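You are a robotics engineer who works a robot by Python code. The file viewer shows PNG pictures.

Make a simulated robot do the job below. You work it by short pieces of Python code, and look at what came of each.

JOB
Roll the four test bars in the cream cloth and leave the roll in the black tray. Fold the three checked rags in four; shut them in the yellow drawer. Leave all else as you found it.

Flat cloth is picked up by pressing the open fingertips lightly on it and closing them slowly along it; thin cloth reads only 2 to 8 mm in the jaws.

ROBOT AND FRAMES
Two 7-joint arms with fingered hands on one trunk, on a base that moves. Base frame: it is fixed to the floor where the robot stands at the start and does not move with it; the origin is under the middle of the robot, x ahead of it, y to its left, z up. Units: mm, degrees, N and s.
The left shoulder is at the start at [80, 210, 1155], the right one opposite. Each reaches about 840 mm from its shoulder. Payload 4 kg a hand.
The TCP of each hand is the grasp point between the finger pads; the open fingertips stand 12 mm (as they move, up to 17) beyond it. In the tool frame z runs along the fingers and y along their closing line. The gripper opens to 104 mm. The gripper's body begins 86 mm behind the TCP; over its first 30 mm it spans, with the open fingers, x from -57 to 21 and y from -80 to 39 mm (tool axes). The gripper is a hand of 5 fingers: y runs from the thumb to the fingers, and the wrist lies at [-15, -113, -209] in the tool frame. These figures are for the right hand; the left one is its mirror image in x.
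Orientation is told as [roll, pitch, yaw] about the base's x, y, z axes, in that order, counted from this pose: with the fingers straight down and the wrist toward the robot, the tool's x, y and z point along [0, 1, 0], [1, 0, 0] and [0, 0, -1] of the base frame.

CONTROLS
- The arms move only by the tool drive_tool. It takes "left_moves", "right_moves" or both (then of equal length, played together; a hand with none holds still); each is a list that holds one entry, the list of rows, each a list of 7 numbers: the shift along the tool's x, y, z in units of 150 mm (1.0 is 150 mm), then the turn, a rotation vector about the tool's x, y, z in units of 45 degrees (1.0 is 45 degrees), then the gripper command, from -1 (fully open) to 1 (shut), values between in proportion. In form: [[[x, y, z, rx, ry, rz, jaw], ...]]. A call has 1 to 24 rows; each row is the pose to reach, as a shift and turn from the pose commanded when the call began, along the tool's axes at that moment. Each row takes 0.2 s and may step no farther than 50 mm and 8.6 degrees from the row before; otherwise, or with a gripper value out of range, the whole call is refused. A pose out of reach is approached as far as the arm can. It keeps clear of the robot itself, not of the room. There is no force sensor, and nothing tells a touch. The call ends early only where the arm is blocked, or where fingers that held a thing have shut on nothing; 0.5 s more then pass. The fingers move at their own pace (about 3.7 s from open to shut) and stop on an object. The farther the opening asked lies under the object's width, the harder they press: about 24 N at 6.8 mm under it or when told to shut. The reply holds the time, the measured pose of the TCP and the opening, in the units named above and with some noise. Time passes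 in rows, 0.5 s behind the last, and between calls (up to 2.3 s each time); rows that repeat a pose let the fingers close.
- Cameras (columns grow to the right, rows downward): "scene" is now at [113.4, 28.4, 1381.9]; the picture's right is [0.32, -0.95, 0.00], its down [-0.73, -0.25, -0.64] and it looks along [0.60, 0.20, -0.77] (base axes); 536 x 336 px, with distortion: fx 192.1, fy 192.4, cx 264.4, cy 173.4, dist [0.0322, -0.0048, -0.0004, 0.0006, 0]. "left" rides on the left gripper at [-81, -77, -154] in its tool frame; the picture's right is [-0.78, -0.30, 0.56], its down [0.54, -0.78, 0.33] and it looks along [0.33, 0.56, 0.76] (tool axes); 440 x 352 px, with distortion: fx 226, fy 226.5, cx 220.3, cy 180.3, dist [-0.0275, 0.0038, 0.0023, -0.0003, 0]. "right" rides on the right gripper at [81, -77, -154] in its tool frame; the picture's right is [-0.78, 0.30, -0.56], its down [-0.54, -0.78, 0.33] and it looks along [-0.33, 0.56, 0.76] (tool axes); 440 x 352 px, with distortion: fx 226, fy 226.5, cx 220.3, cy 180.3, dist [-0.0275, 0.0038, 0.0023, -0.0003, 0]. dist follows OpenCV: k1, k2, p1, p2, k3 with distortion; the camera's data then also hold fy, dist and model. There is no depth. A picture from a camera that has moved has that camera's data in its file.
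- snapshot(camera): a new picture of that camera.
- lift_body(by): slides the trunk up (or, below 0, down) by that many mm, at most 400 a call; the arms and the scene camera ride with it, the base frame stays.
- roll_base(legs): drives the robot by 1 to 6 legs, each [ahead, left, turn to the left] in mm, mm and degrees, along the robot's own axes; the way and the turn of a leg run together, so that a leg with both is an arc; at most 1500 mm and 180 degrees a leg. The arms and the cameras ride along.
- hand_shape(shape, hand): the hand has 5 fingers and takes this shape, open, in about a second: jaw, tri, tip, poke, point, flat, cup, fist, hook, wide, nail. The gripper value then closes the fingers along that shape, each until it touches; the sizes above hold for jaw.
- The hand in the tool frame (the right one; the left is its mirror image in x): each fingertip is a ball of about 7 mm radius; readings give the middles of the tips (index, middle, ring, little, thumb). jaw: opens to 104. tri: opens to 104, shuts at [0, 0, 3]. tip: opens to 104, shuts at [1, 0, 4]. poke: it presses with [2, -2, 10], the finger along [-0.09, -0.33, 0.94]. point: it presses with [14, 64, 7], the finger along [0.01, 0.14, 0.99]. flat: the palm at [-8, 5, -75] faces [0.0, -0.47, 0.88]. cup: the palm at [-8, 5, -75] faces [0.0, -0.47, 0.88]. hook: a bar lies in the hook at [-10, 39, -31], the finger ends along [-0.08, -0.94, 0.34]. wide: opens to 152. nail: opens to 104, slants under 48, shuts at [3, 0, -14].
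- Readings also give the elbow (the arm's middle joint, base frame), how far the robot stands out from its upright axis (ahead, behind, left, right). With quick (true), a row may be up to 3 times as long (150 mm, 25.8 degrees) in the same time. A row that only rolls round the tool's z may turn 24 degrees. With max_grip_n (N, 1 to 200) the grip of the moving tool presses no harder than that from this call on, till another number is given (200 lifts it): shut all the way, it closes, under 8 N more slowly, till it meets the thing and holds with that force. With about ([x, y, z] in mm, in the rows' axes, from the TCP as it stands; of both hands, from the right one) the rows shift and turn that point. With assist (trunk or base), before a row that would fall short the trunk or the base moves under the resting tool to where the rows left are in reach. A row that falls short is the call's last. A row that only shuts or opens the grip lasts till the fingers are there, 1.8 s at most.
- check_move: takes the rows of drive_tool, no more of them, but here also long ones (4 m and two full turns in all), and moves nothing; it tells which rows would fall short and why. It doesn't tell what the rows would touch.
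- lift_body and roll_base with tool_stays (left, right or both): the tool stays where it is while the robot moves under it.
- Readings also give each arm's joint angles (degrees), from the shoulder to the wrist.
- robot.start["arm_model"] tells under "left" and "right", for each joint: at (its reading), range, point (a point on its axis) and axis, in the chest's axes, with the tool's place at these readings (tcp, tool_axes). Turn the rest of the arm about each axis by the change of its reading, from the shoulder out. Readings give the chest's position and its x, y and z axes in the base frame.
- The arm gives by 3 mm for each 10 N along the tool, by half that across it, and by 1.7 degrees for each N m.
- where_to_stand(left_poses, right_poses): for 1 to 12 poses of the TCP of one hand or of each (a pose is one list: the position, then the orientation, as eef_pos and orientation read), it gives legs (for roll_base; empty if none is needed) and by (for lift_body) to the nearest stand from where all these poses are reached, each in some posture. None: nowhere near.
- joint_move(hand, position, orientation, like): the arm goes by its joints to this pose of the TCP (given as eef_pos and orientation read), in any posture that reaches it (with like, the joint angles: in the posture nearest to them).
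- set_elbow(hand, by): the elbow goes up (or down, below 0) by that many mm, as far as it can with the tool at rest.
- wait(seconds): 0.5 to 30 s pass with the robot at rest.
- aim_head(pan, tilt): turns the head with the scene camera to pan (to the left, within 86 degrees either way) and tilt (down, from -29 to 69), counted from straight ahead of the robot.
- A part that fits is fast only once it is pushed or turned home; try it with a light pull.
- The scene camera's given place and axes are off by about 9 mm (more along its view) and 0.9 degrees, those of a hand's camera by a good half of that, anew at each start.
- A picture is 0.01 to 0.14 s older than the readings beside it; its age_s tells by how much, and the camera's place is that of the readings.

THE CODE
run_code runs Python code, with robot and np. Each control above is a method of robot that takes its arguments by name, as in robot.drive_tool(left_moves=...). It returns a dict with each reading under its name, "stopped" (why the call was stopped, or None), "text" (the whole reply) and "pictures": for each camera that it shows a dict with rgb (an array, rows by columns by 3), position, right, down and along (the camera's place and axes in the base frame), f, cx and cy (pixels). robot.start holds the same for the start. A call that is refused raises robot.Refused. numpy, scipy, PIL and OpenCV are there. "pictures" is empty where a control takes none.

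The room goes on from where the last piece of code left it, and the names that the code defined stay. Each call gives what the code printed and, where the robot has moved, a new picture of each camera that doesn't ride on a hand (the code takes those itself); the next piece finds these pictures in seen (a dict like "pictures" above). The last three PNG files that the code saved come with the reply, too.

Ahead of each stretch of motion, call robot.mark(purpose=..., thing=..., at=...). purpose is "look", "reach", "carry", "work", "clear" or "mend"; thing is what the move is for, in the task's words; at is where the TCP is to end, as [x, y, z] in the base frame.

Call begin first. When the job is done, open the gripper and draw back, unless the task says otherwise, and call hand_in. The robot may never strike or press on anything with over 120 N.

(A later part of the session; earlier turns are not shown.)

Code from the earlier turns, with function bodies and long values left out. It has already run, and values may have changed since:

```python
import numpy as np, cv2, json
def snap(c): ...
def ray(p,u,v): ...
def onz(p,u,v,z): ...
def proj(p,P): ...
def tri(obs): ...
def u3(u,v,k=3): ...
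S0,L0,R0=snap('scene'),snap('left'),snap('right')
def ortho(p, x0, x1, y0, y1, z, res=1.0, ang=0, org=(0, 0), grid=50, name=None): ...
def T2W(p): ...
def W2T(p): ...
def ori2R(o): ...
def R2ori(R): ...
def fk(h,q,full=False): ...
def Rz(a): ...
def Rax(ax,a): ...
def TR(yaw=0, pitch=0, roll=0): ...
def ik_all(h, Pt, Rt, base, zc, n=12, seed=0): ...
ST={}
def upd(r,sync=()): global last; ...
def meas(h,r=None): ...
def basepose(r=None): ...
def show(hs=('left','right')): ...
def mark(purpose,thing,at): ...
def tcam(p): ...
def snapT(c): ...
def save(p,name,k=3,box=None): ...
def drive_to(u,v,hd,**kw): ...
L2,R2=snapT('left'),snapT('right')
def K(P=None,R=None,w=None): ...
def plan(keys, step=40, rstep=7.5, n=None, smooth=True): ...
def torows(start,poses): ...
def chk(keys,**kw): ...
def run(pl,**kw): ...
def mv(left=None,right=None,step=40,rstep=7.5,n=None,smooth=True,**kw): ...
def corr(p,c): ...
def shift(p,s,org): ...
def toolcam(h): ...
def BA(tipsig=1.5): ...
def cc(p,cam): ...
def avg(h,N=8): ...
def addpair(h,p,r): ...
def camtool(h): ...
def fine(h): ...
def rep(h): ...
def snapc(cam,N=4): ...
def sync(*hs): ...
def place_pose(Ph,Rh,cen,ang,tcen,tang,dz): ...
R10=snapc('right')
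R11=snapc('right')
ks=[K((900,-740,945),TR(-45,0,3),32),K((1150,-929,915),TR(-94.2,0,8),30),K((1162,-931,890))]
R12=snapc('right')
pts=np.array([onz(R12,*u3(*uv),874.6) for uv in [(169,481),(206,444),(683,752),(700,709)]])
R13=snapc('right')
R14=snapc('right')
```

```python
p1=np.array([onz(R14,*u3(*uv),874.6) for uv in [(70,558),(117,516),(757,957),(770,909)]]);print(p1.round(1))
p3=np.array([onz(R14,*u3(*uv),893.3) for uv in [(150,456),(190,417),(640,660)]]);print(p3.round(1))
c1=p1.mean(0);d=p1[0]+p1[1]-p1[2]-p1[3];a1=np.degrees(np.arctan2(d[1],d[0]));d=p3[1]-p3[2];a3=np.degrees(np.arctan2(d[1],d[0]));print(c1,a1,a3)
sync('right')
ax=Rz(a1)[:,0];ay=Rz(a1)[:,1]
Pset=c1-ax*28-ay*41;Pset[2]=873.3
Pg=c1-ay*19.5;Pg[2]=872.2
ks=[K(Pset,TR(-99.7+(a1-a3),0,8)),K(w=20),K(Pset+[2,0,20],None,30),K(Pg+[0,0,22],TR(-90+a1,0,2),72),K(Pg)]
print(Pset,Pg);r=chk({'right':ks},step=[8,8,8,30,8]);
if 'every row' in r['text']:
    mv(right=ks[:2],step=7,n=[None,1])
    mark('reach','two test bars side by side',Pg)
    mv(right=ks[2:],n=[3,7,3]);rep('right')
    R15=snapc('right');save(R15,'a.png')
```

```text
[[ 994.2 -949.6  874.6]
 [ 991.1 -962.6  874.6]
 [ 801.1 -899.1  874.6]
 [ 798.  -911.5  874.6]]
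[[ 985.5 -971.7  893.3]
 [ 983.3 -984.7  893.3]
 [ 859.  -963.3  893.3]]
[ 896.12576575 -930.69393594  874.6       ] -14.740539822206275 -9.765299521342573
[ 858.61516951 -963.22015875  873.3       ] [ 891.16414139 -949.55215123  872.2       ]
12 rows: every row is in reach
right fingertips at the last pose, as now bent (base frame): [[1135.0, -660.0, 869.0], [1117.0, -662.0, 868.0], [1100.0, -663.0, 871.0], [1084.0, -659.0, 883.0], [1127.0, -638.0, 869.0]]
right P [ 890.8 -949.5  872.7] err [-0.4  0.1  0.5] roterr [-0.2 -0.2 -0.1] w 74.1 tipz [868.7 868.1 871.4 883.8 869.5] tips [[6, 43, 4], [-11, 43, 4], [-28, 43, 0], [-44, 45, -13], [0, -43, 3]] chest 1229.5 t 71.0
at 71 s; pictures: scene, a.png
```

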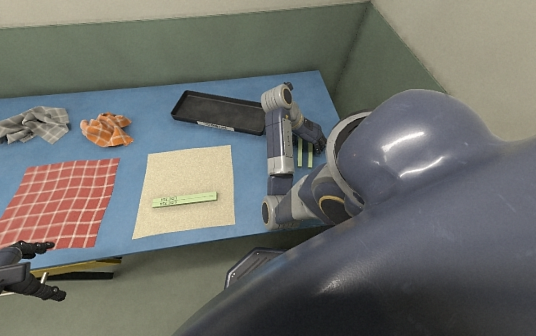

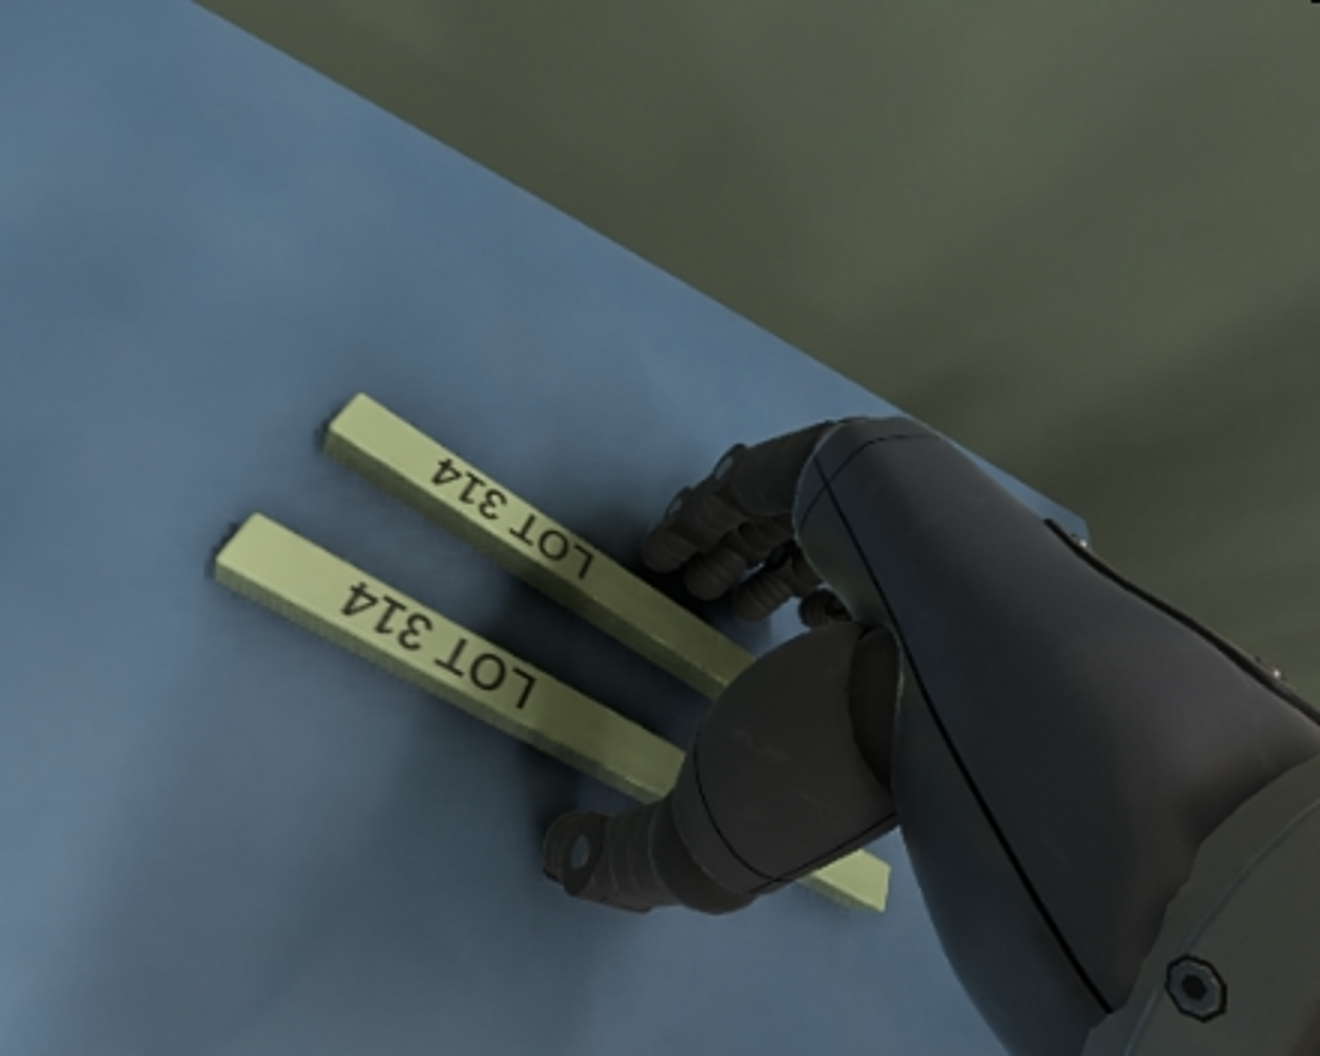

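```python
mv(right=[K(w=0)],n=[1])
mv(right=[K(w=0)],n=[1]) if last['right_grip_width']>26 else None
Ph,Rh,_=rep('right')
R16=snapc('right');save(R16,'a.png')
print([onz(R11,*u3(*uv),875.8).round(1) for uv in [(222,580),(287,508),(573,778),(682,750)]])
```

```text
right P [ 891.4 -949.6  872.4] err [ 0.3 -0.1  0.2] roterr [-0.1 -0.3 -0.1] w 16.7 tipz [867.6 867.7 871.3 882.6 868.8] tips [[8, 14, 5], [-11, 14, 4], [-28, 13, 0], [-42, 40, -12], [0, -23, 4]] chest 1229.5 t 76.2
[array([ 727. , -416.5,  875.8]), array([ 754.1, -417.7,  875.8]), array([ 724.2, -534.4,  875.8]), array([ 750.6, -570.1,  875.8])]
at 80 s; pictures: scene, a.png
```

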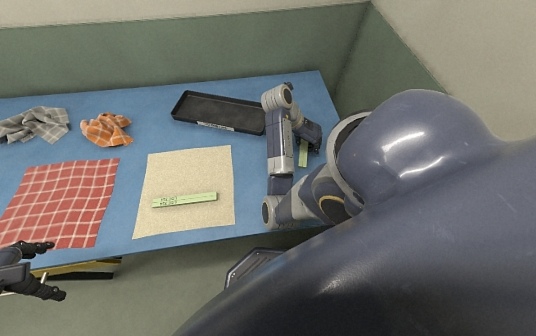

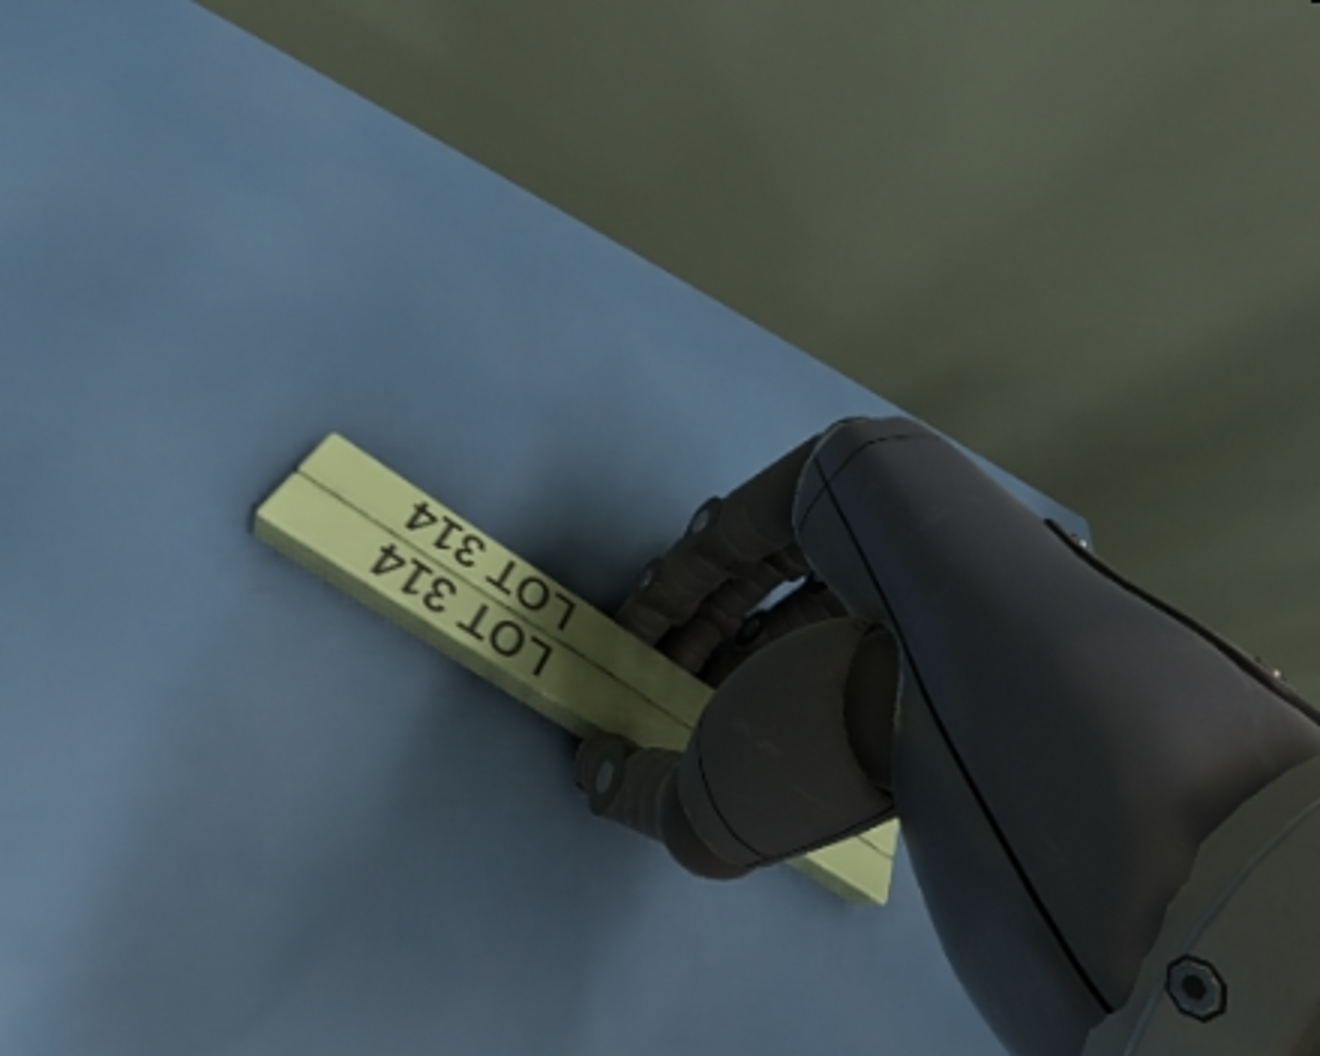

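```python
pts=[onz(R16,*u3(*uv),874.6) for uv in [(254,513),(334,432),(885,904)]];print(np.round(pts,1))
d=pts[0]-pts[2];ang=np.degrees(np.arctan2(d[1],d[0]));cen=(pts[1]+pts[2])/2;print(ang,cen,np.linalg.norm(d))
Pp,Rp=place_pose(Ph,Rh,cen,ang,(738.2,-517.1),88.65,14.6);print(Pp,R2ori(Rp))
ks=[K((888,-945,898)),K((820,-740,930),TR(-50,0,2)),K(Pp+[0,0,14],Rp)]
r=chk({'right':ks},step=[12,40,36])
if 'every row' in r['text']:
    mark('carry','two test bars onto the first pair',Pp)
    mv(right=ks,step=[12,40,36]);rep('right')
    R17=snapc('right');save(R17,'a.png')
```

```text
[[ 991.8 -962.6  874.6]
 [ 982.9 -988.7  874.6]
 [ 801.  -901.1  874.6]]
-17.85826588537103 [ 891.92390398 -944.90157353  874.6       ] 200.41783213372548
[ 742.8738958 -516.2331122  886.9988425] [ 2.31516325 -0.06956338  1.69727938]
18 rows: every row is in reach
right fingertips at the last pose, as now bent (base frame): [[873.0, -270.0, 897.0], [878.0, -286.0, 897.0], [883.0, -302.0, 900.0], [913.0, -307.0, 912.0], [840.0, -288.0, 898.0]]
right P [ 743.9 -514.5  900.2] err [ 1.   1.7 -0.8] roterr [ 0.  -0.3 -0.1] w 16.7 tipz [895.4 895.6 899.2 910.6 897.1] tips [[4, 14, 5], [-11, 14, 4], [-28, 13, 0], [-42, 40, -12], [-1, -22, 3]] chest 1229.7 t 87.0
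at 91 s; pictures: scene, a.png
```

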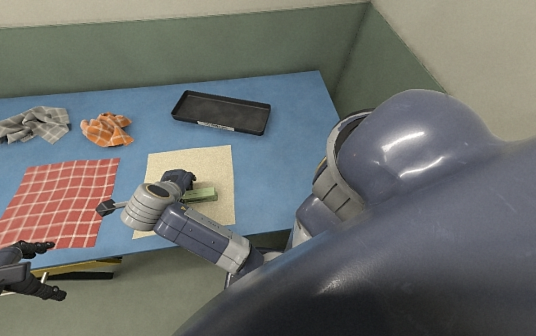

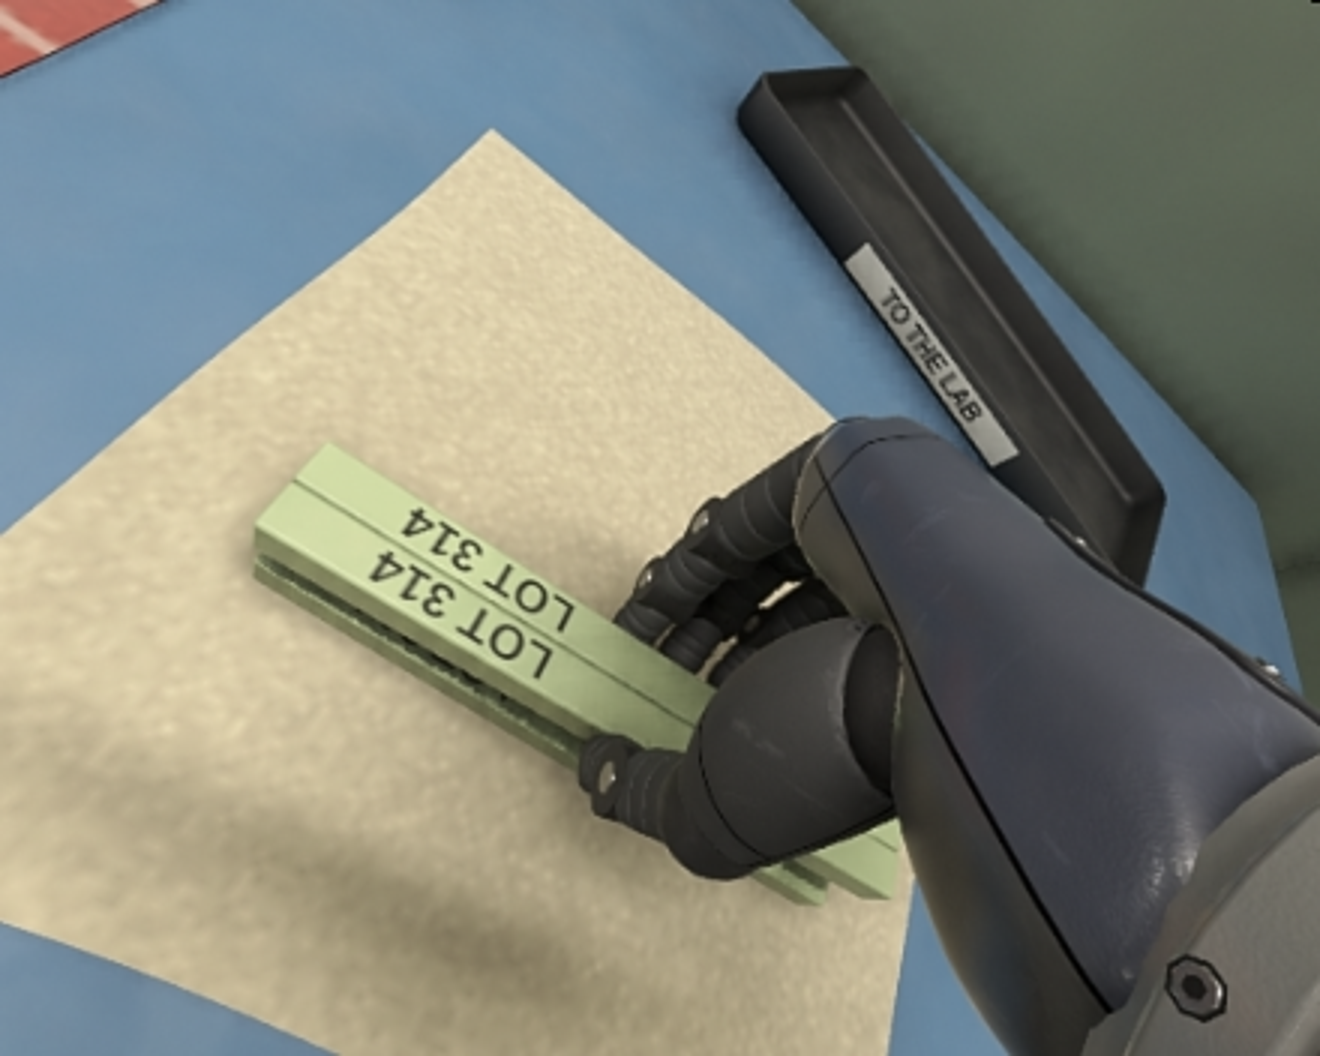

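```python
print('low',[onz(R17,*u3(*uv),875.8).round(1) for uv in [(253,565),(826,898)]])
for t in (0,2,4,6):
    a,b,c=onz(R17,*u3(254,524),902.4-t),onz(R17,*u3(328,444),902.4-t),onz(R17,*u3(893,896),902.4+t)
    print(t,a.round(1),b.round(1),c.round(1),np.linalg.norm(a-c).round(1))
save(R17,'a.png',8,(70,135,170,225));save(R17,'b.png',8,(230,250,320,320))
```

```text
low [array([ 726.2, -416.9,  875.8]), array([ 723.9, -616. ,  875.8])]
0 [ 725.7 -415.9  902.4] [ 751.8 -416.4  902.4] [ 726.1 -617.3  902.4] 201.3
2 [ 726.4 -415.5  900.4] [ 752.8 -416.   900.4] [ 725.4 -615.1  904.4] 199.6
4 [ 727.2 -415.2  898.4] [ 753.9 -415.6  898.4] [ 724.7 -612.9  906.4] 198.0
6 [ 727.9 -414.8  896.4] [ 754.9 -415.2  896.4] [ 723.9 -610.8  908.4] 196.4
at 91 s; pictures: a.png, b.png
```

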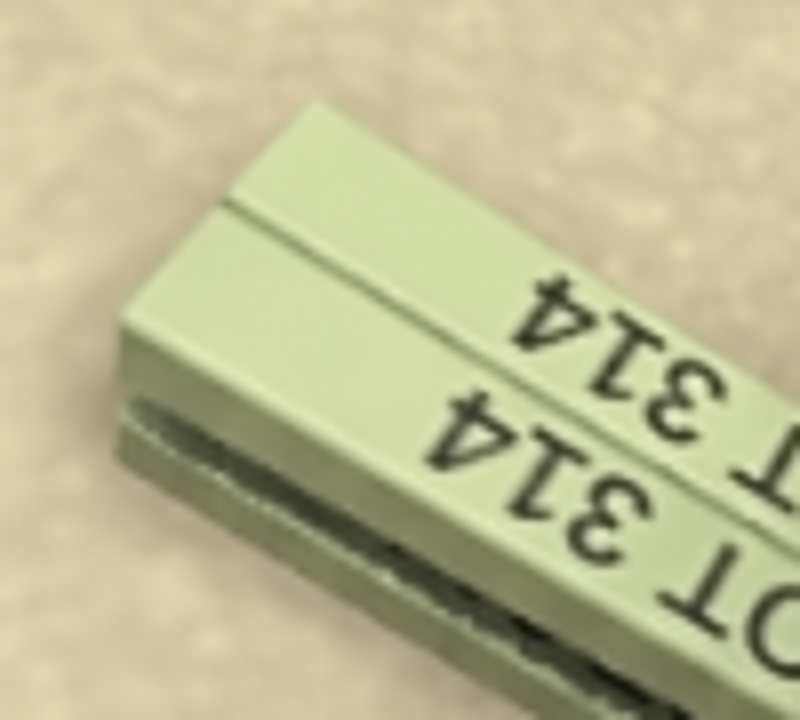

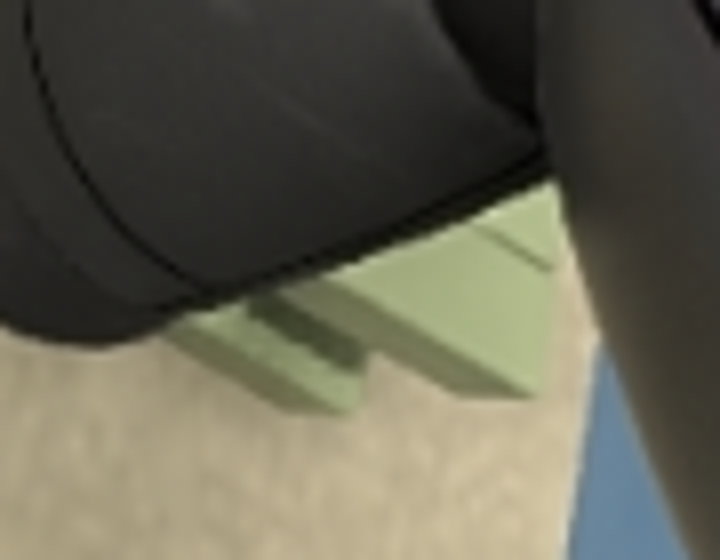

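```python
sync('right')
P=ST['right'][0]+[-0.7,-1,0];P[2]=886.4
mv(right=[K(P,Rz(-0.3)@Rax([1,0,0],0.8)@ST['right'][1])],step=5)
rep('right')
mark('clear','test bars stacked on the cream cloth',(735,-540,960))
mv(right=[K(w=38),K(P+[0,-3,40]),K((740,-560,975),TR(8),44)],n=[1,3,2])
rep('right');show()
R18=snapc('right');save(R18,'a.png')
```

```text
right P [ 743.4 -515.4  887.1] err [0.1 0.1 0.7] roterr [-0.1 -0.1 -0.2] w 16.9 tipz [882.4 882.3 885.5 897.  884. ] tips [[4, 14, 5], [-11, 14, 4], [-28, 14, 0], [-42, 40, -12], [-1, -22, 3]] chest 1229.7 t 95.0
right P [ 739.8 -560.4  976.8] err [-0.2 -0.4  1.8] roterr [-0.  -0.1  0.3] w 43.6 tipz [973.3 973.6 976.8 989.2 974.2] tips [[7, 29, 4], [-11, 28, 3], [-28, 29, 0], [-42, 32, -12], [0, -29, 3]] chest 1229.7 t 98.7
t 98.7 base [ 386.8 -742.9   31.2] chest z 1229.7
left P [ 568.8 -300.9  996.6] ori [-0.1  0.1 31.5] err [-1.4  0.8 -0.9] w 103.6 q [84.7, 41.4, -71.2, 132.0, 41.1, -97.0, 19.4] elb [ 245. -353. 1000.]
right P [ 740.4 -560.9  976.8] ori [ 0.  -0.1  8.3] err [ 0.4 -0.9  1.8] w 43.6 q [-87.6, 35.1, 51.7, 113.9, -59.1, -99.7, 28.5] elb [ 473. -743.  977.]
at 99 s; pictures: scene, a.png
```

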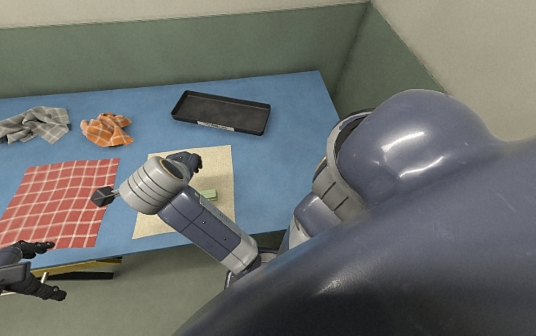

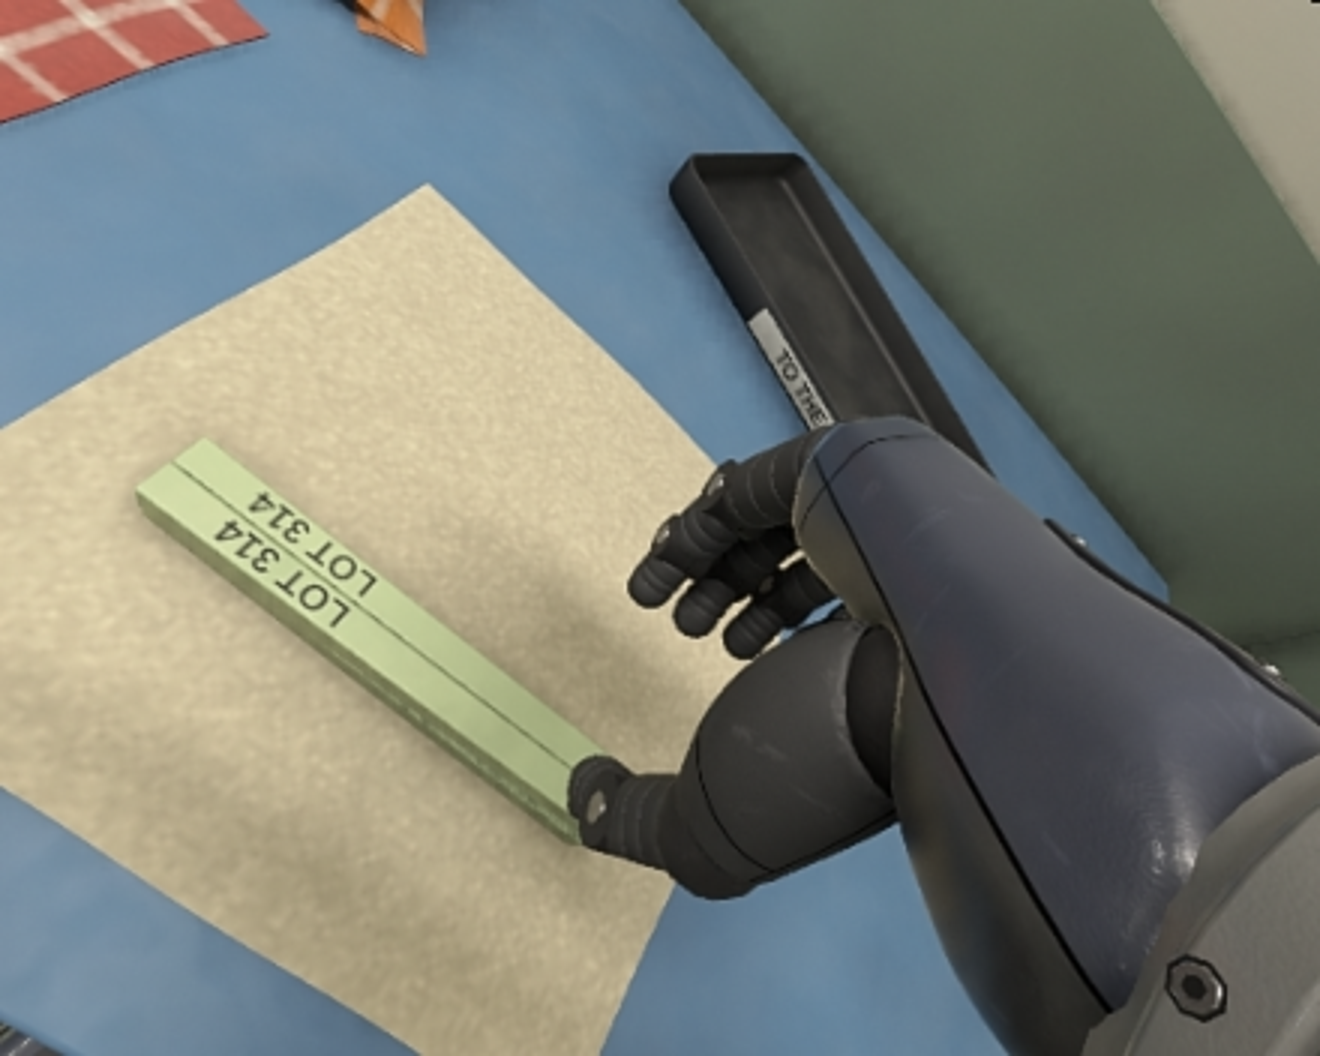

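```python
save(R2,'a.png',10,(115,0,215,120))
save(L0,'b.png',10,(85,0,185,85))
S5=snapc('scene');L5=snapc('left')
ortho(S5,560,1330,-900,-250,862,0.7,name='o.png');
L2c=cc(L2,'left')
print([onz(L2c,*u3(*uv),861.5).round(1) for uv in [(600,634),(900,648),(1300,671)]])
print([onz(R18,*u3(*uv),861.5).round(1) for uv in [(0,1020),(55,1052)]])
```

```text
[array([ 611.6, -142.5,  861.5]), array([ 608.9, -318.6,  861.5]), array([ 605.3, -453.7,  861.5])]
[array([ 602.1, -493.4,  861.5]), array([ 601.5, -509.8,  861.5])]
at 99 s; pictures: a.png, b.png, o.png
```

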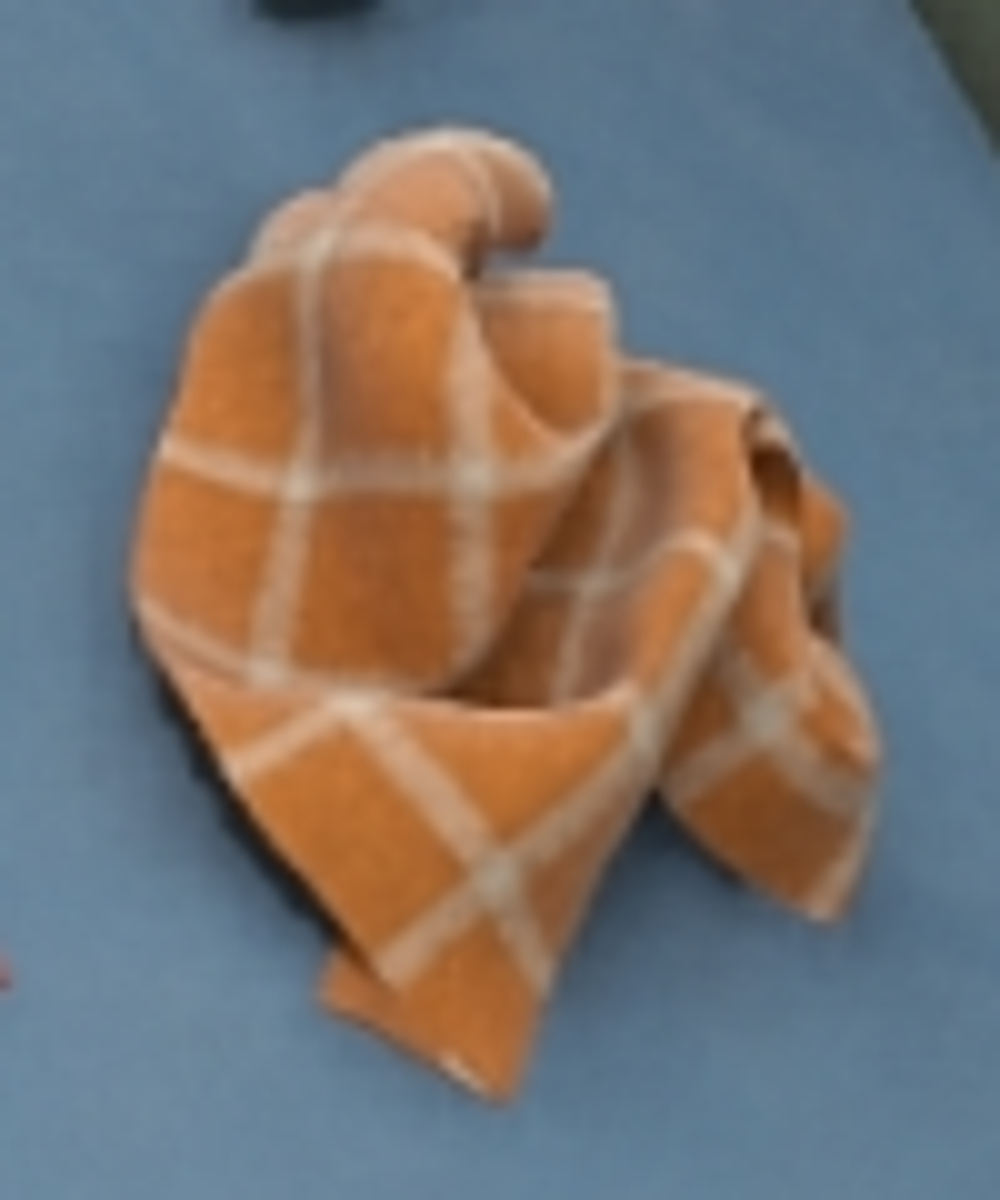

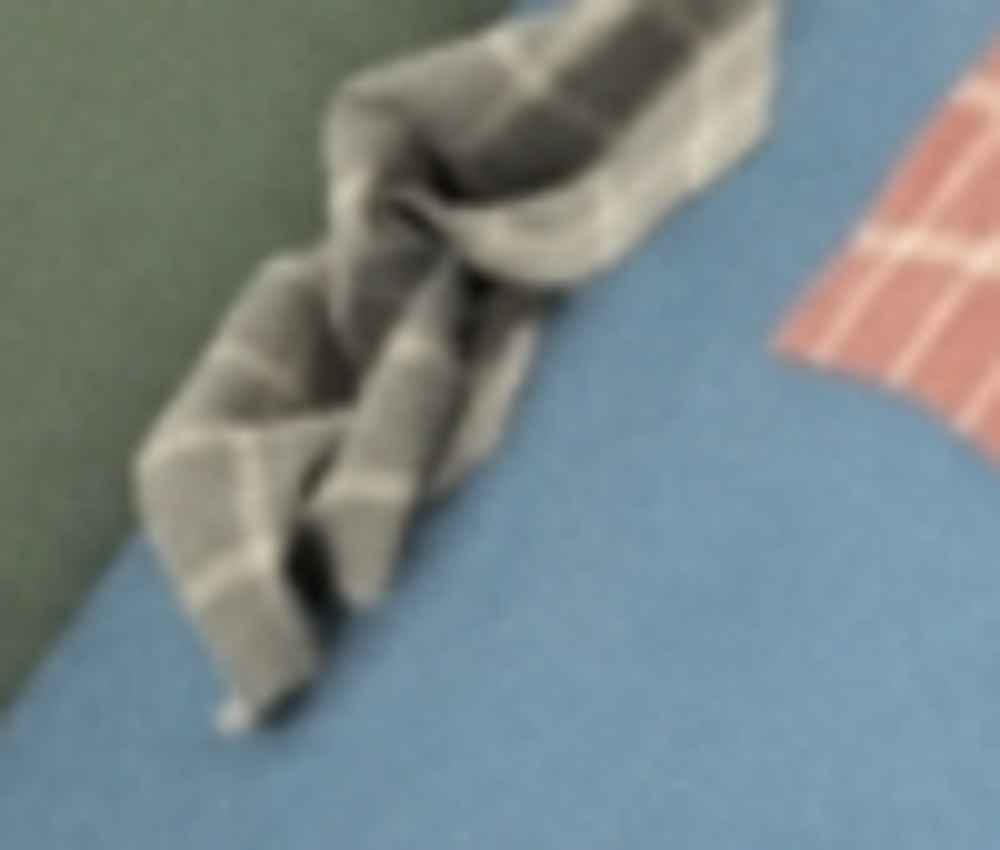

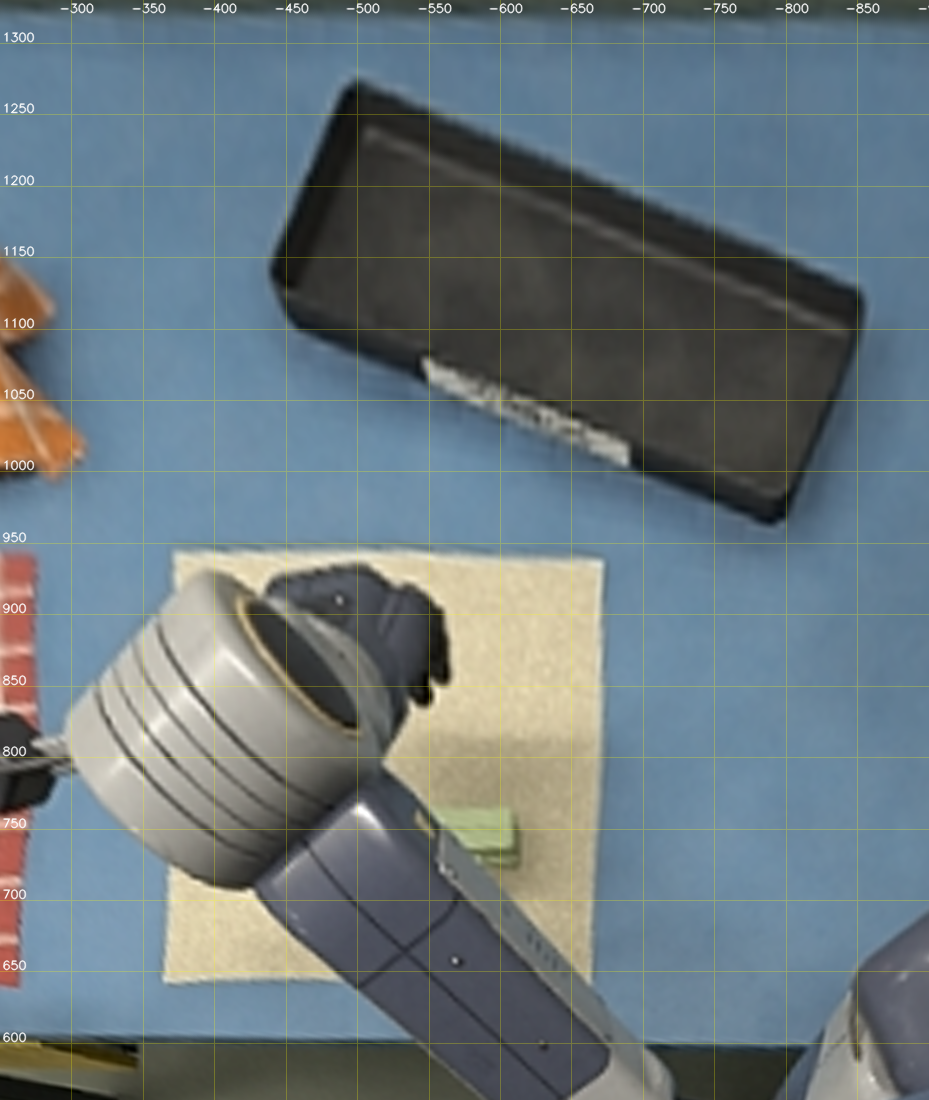

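```python
print(TR(0,-40)[:,2].round(2))
poses=[('press',(612,-627,835),TR(0,-40)),('pinch',(600,-627,865),TR(0,-40)),('over',(735,-627,900),TR(0,10)),('far',(870,-627,872),TR(0,0)),('back',(600,-627,890),TR(0,-25)),('bund',(686,-627,872),TR(0,0))]
for bu,zc in [(130,1230),(180,1230),(130,1280),(180,1280),(220,1300)]:
    print(bu,zc)
    for n,P,R in poses:
        s=ik_all('right',P,R,(bu,-517,-1.2),zc,5)
        print('  ',n,s[:1])
```

```text
[ 0.64  0.   -0.77]
130 1230
   press [(array([-22., -14.,  -3.,  96., -77., -24.,  80.]), array([ 116., -764.,  944.]), 51)]
   pinch [(array([-14., -17., -10., 104., -68., -25.,  68.]), array([ 101., -757.,  949.]), 43)]
   over [(array([ 22.,  65., -76.,  68.,  44., -73.,  43.]), array([ 446., -852., 1101.]), 42)]
   far [(array([-11.,  63.,   3.,  23.,  -9., -50.,  11.]), array([ 459., -685., 1078.]), 21)]
   back [(array([  2.,  -9., -24., 113., -27., -46.,  26.]), array([ 139., -733.,  936.]), 34)]
   bund [(array([ -8.,  25.,  -8.,  87.,  -6., -76.,  15.]), array([ 313., -719.,  950.]), 39)]
180 1230
   press [(array([-29., -23.,  -3., 102., -85., -30.,  90.]), array([ 134., -794.,  962.]), 43)]
   pinch [(array([-26., -26.,  -6., 109., -79., -31.,  82.]), array([ 120., -794.,  968.]), 38)]
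   over [(array([-26.,  36.,  18.,  81., -14., -89.,   4.]), array([ 399., -657.,  977.]), 26)]
   far [(array([-16.,  50.,  13.,  48., -14., -61.,   7.]), array([ 463., -668., 1023.]), 46)]
   back [(array([-28., -18.,  -2., 120., -35., -49.,  39.]), array([ 154., -780.,  951.]), 27)]
   bund [(array([-11.,  17.,  -7.,  98.,  -8., -79.,  16.]), array([ 320., -720.,  937.]), 36)]
130 1280
   press [(array([ -12.,  -13.,  -11.,   86., -101.,  -21.,  104.]), array([ 118., -749.,  992.]), 53)]
   pinch [(array([-16., -16.,  -8.,  94., -88., -23.,  91.]), array([ 105., -758.,  997.]), 50)]
   over [(array([  9.,  45., -40.,  63.,  16., -75.,  26.]), array([ 399., -776., 1057.]), 40)]
   far [(array([-11.,  65.,   5.,  10., -13., -39.,  13.]), array([ 464., -684., 1138.]), 8)]
   back [(array([-18., -11.,  -6., 105., -33., -39.,  36.]), array([ 132., -753.,  989.]), 42)]
   bund [(array([-18.,  22.,   5.,  81., -10., -67.,  13.]), array([ 291., -701.,  994.]), 48)]
180 1280
   press [(array([-33., -21.,  -0.,  91.,  82.,  32., -73.]), array([ 147., -796., 1007.]), 45)]
   pinch [(array([-39., -24.,   1.,  98., -89., -35.,  99.]), array([ 141., -816., 1015.]), 42)]
   over [(array([ 20.,  41., -55.,  77.,  18., -79.,  33.]), array([ 424., -812., 1047.]), 36)]
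   far [(array([-10.,  48.,  -4.,  41.,  -5., -53.,  14.]), array([ 462., -700., 1066.]), 39)]
   back [(array([-16., -20., -10., 111., -40., -37.,  43.]), array([ 136., -765., 1006.]), 36)]
   bund [(array([ -5.,  13., -14.,  92.,  -8., -70.,  19.]), array([ 302., -731.,  983.]), 45)]
220 1300
   press [(array([ 15., -32., -23.,  89.,  20.,  20., -30.]), array([ 124., -689., 1055.]), 34)]
   pinch [(array([-35., -29.,  -5.,  97.,  80.,  39., -70.]), array([ 158., -823., 1048.]), 37)]
   over [(array([ 22.,  31., -53.,  85.,  11., -81.,  31.]), array([ 420., -801., 1037.]), 34)]
   far [(array([-14.,  39.,   4.,  53.,  -9., -55.,  12.]), array([ 461., -691., 1054.]), 51)]
   back [(array([-24., -28.,  -8., 111., -53., -36.,  58.]), array([ 149., -793., 1044.]), 36)]
   bund [(array([ -7.,   4., -12.,  98., -11., -67.,  20.]), array([ 298., -733.,  999.]), 48)]
at 99 s; pictures: none, as the robot has not moved
```

```python
def drive_to(u,v,hd,**kw):
    b=basepose();dth=hd-b[2]
    d=Rz(-b[2])@np.array([u-b[0],v-b[1],0])
    th=np.radians(dth);k=1 if abs(th)<1e-3 else np.sin(th/2)/(th/2)
    d=Rz(-dth/2)@d/k
    leg=[float(d[0]),float(d[1]),float(dth)];print('leg',np.round(leg,1))
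    upd(robot.roll_base(legs=[leg],**kw));sync('left','right')
mark('reach','near edge of the cream cloth',(612,-627,900))
drive_to(180,-517,-1.2,tool_stays='right')
upd(robot.aim_head(pan=0,tilt=52))
show()
S6=snapc('scene');save(S6,'a.png')
L6=snapc('left');save(L6,'b.png')
```

```text
leg [-143.2  275.4  -32.4]
t 106.8 base [ 185.5 -511.3   -0.9] chest z 1229.7
left P [ 570.5 -239.1  996.5] ori [-0.1  0.1 -0.7] err [-1.1  0.1 -0.1] w 103.6 q [84.8, 41.4, -71.3, 132.1, 41.1, -97.0, 19.4] elb [ 268. -111. 1000.]
right P [ 744.8 -558.8  976.7] ori [0.3 0.  8.1] err [ 0.2 -0.5  0.3] w 43.6 q [-53.7, 50.3, 50.6, 89.6, -32.2, -83.3, -15.0] elb [ 382. -539. 1028.]
at 107 s; pictures: scene, a.png, b.png
```

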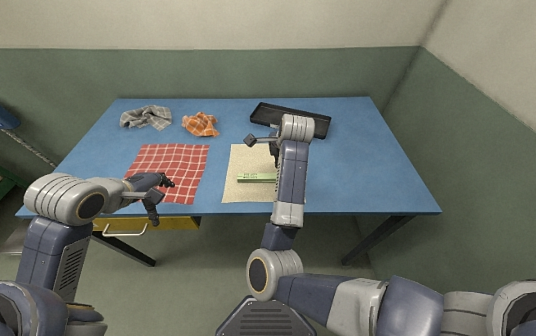

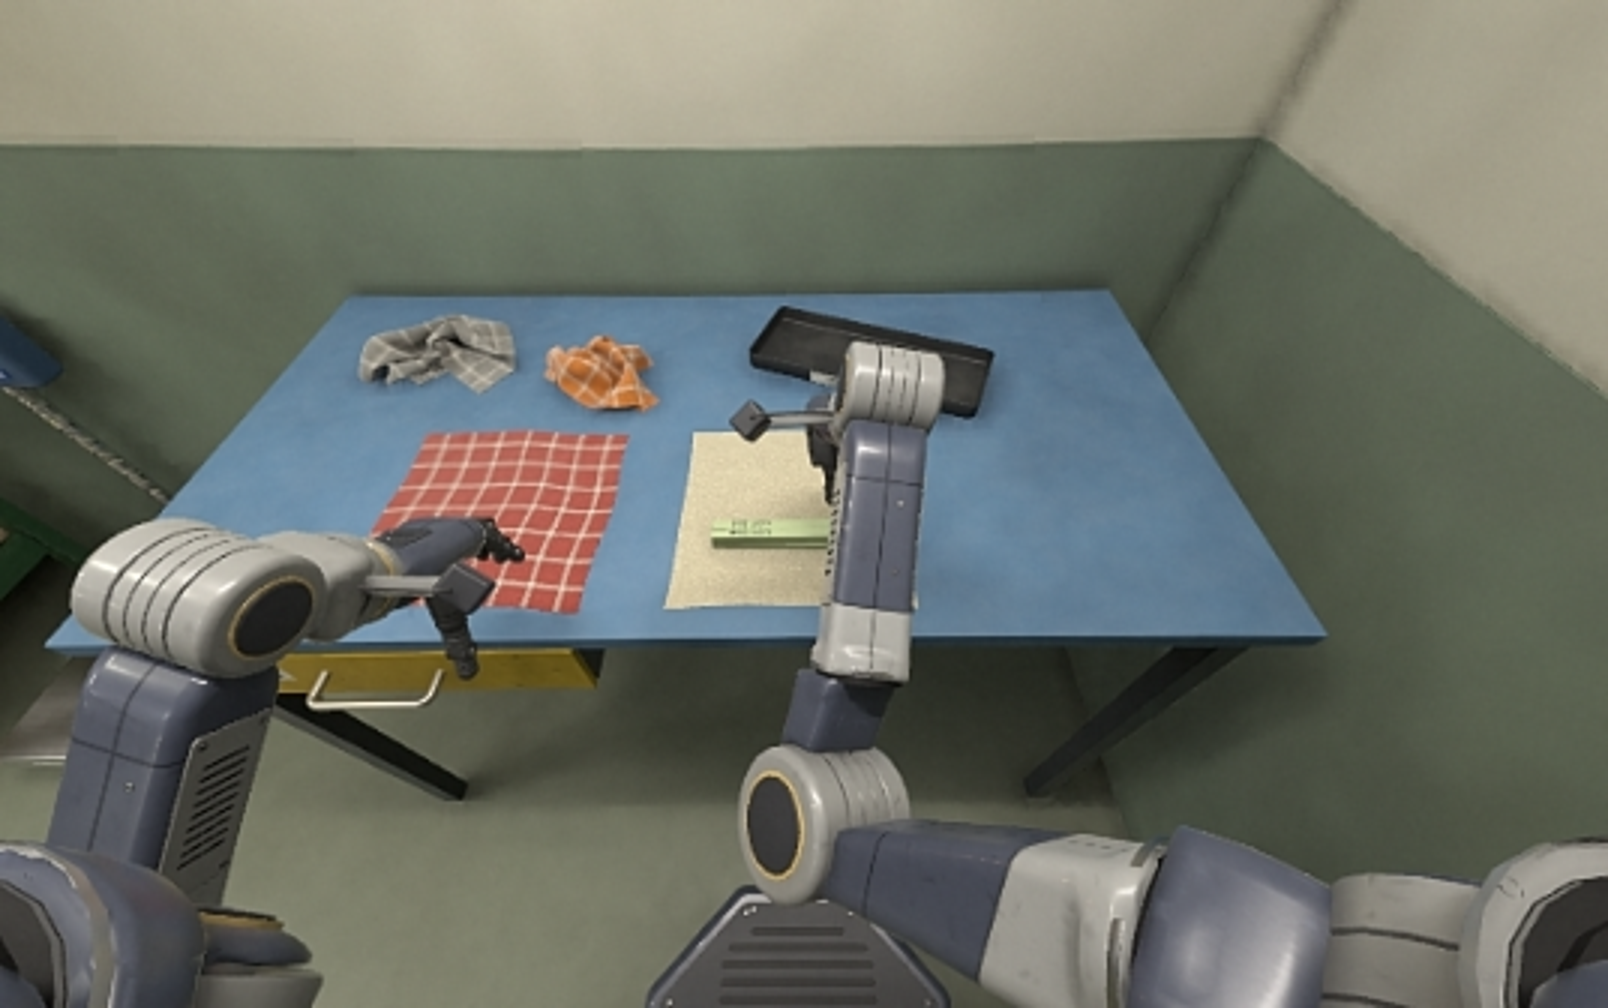

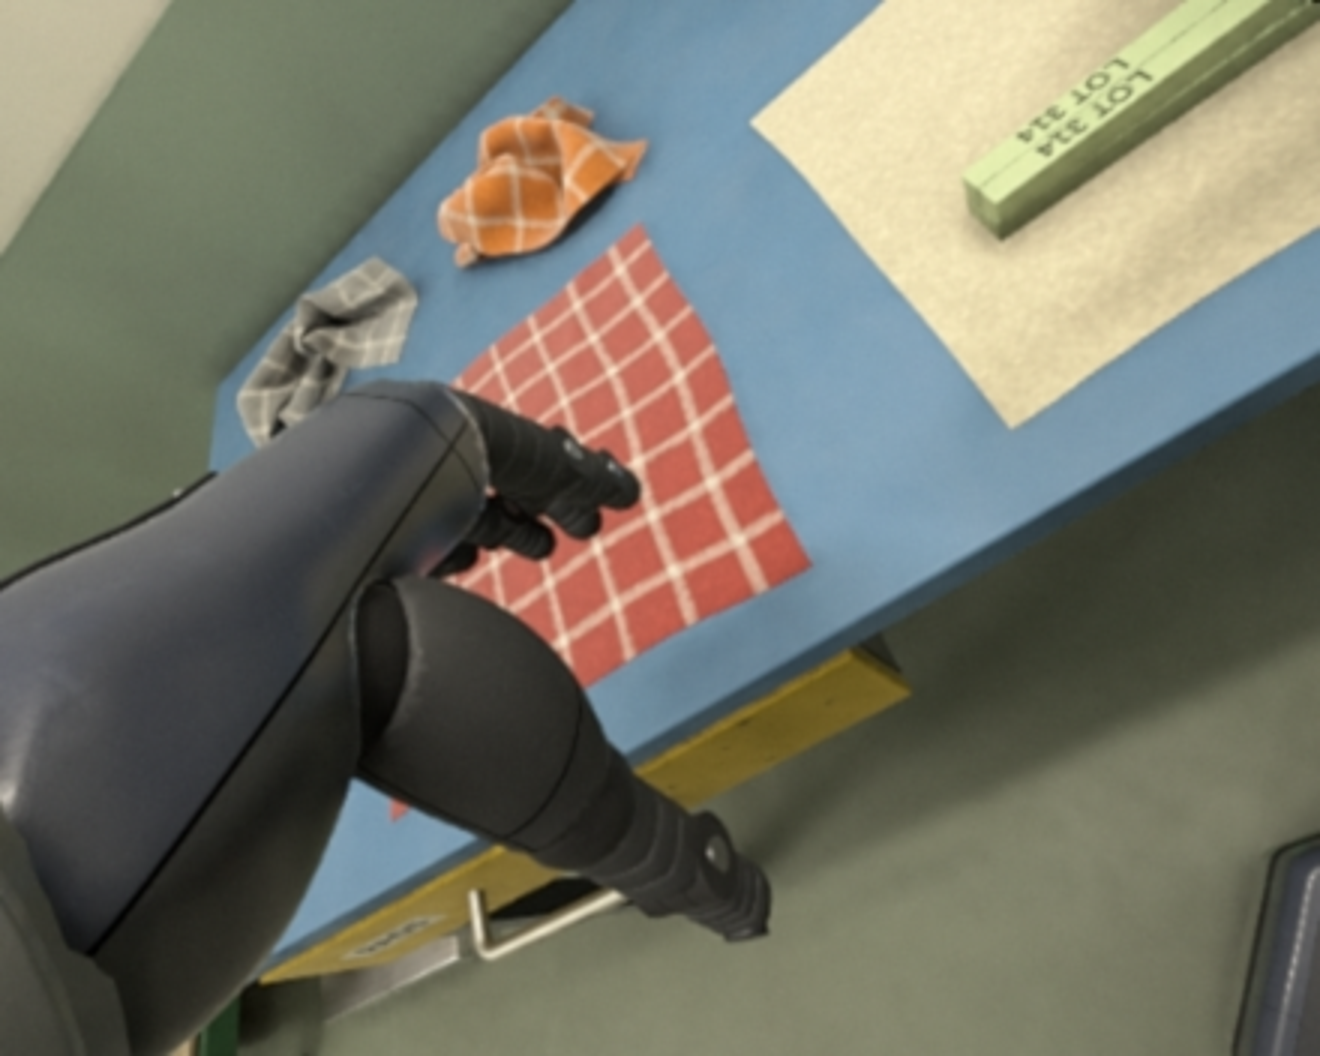

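```python
YW=-1.2
def ftip(w): return np.array([0,w/2+7.3,3.7])
def byfinger(F,R,w): return np.array(F,float)-R@ftip(w)
print([onz(L6,*u3(*uv),862).round(1) for uv in [(1013,429),(1150,335),(1319,232)]],[onz(L6,*u3(*uv),861.5).round(1) for uv in [(1000,527),(1319,355)]])
print([onz(S6,*u3(*uv),861.5).round(1) for uv in [(665,608),(917,609),(700,637),(1000,635),(1326,634),(46,646)]])
Rp=TR(YW,-35)
kl=[K((600,-385,915),Rp,72),K(byfinger((661,-399.5,882),Rp,72))]
kr=[K((620,-629,925),Rp,72),K(byfinger((657,-629.5,882),Rp,72))]
print(kl[1][0],kr[1][0])
chk({'left':kl,'right':kr});
```

```text
[array([ 643.4, -365.3,  862. ]), array([ 645.4, -425.8,  862. ]), array([ 643.2, -488.5,  862. ])] [array([ 609.5, -337.5,  861.5]), array([ 602.9, -455.7,  861.5])]
[array([ 641.6, -364.5,  861.5]), array([ 633.3, -663. ,  861.5]), array([ 602.7, -409.2,  861.5]), array([ 597.8, -752. ,  861.5]), array([  593.2, -1111.6,   861.5]), array([613. , 313.8, 861.5])]
[ 623.41672811 -398.71274268  860.19500287] [ 619.41672811 -628.71274268  860.19500287]
7 rows: every row is in reach
left fingertips at the last pose, as now bent (base frame): [[759.0, -196.0, 892.0], [756.0, -180.0, 891.0], [750.0, -164.0, 895.0], [733.0, -153.0, 909.0], [665.0, -216.0, 825.0]]
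right fingertips at the last pose, as now bent (base frame): [[798.0, -412.0, 873.0], [803.0, -428.0, 873.0], [805.0, -445.0, 877.0], [805.0, -461.0, 888.0], [753.0, -431.0, 840.0]]
at 107 s; pictures: scene
```

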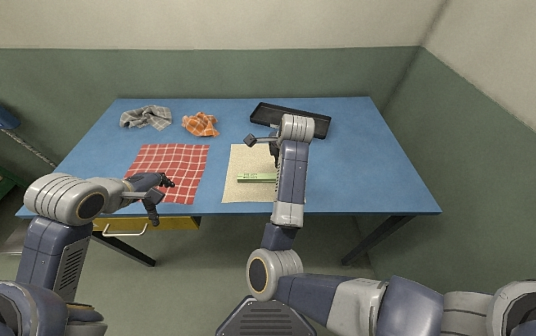

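```python
kl=[K((600,-388,915),Rp,82),K(byfinger((662,-399.5,880),Rp,82))]
kr=[K((612,-629,925),Rp,82),K(byfinger((657,-629.5,880),Rp,82))]
mark('reach','near edge of the cream cloth',kr[1][0])
mv(left=kl,right=kr,n=[8,4])
rep('left');rep('right');show()
L7=snapc('left');R19=snapc('right');save(L7,'a.png');save(R19,'b.png')
```

```text
left P [ 619.5 -399.4  856. ] err [-0.8 -0.8  0.7] roterr [ 0.2 -0.   0.1] w 83.6 tipz [880.4 880.5 883.4 895.1 825.8] tips [[-6, 47, 3], [11, 48, 4], [28, 47, 0], [42, 47, -15], [0, -49, 3]] chest 1230.1 t 110.5
right P [ 615.9 -628.8  854.9] err [ 0.6 -0.2 -0.4] roterr [-0.1  0.2  0.2] w 82.5 tipz [879.7 879.4 882.6 893.6 824.2] tips [[6, 48, 3], [-12, 48, 4], [-28, 48, 0], [-42, 47, -14], [0, -49, 3]] chest 1230.1 t 110.5
t 110.5 base [ 185.5 -511.3   -0.9] chest z 1230.1
left P [ 619.2 -399.1  855.8] ori [  0.2 -35.   -1.1] err [-1.1 -0.4  0.5] w 83.6 q [81.0, 38.6, -144.1, 110.1, -53.9, -62.5, 94.1] elb [ 290. -107. 1006.]
right P [ 616.6 -629.   855. ] ori [ -0.1 -34.8  -0.9] err [ 1.3 -0.4 -0.3] w 82.5 q [-80.5, -28.7, 29.1, 109.2, -58.4, -53.2, 84.0] elb [ 222. -880.  975.]
at 110 s; pictures: scene, a.png, b.png
```

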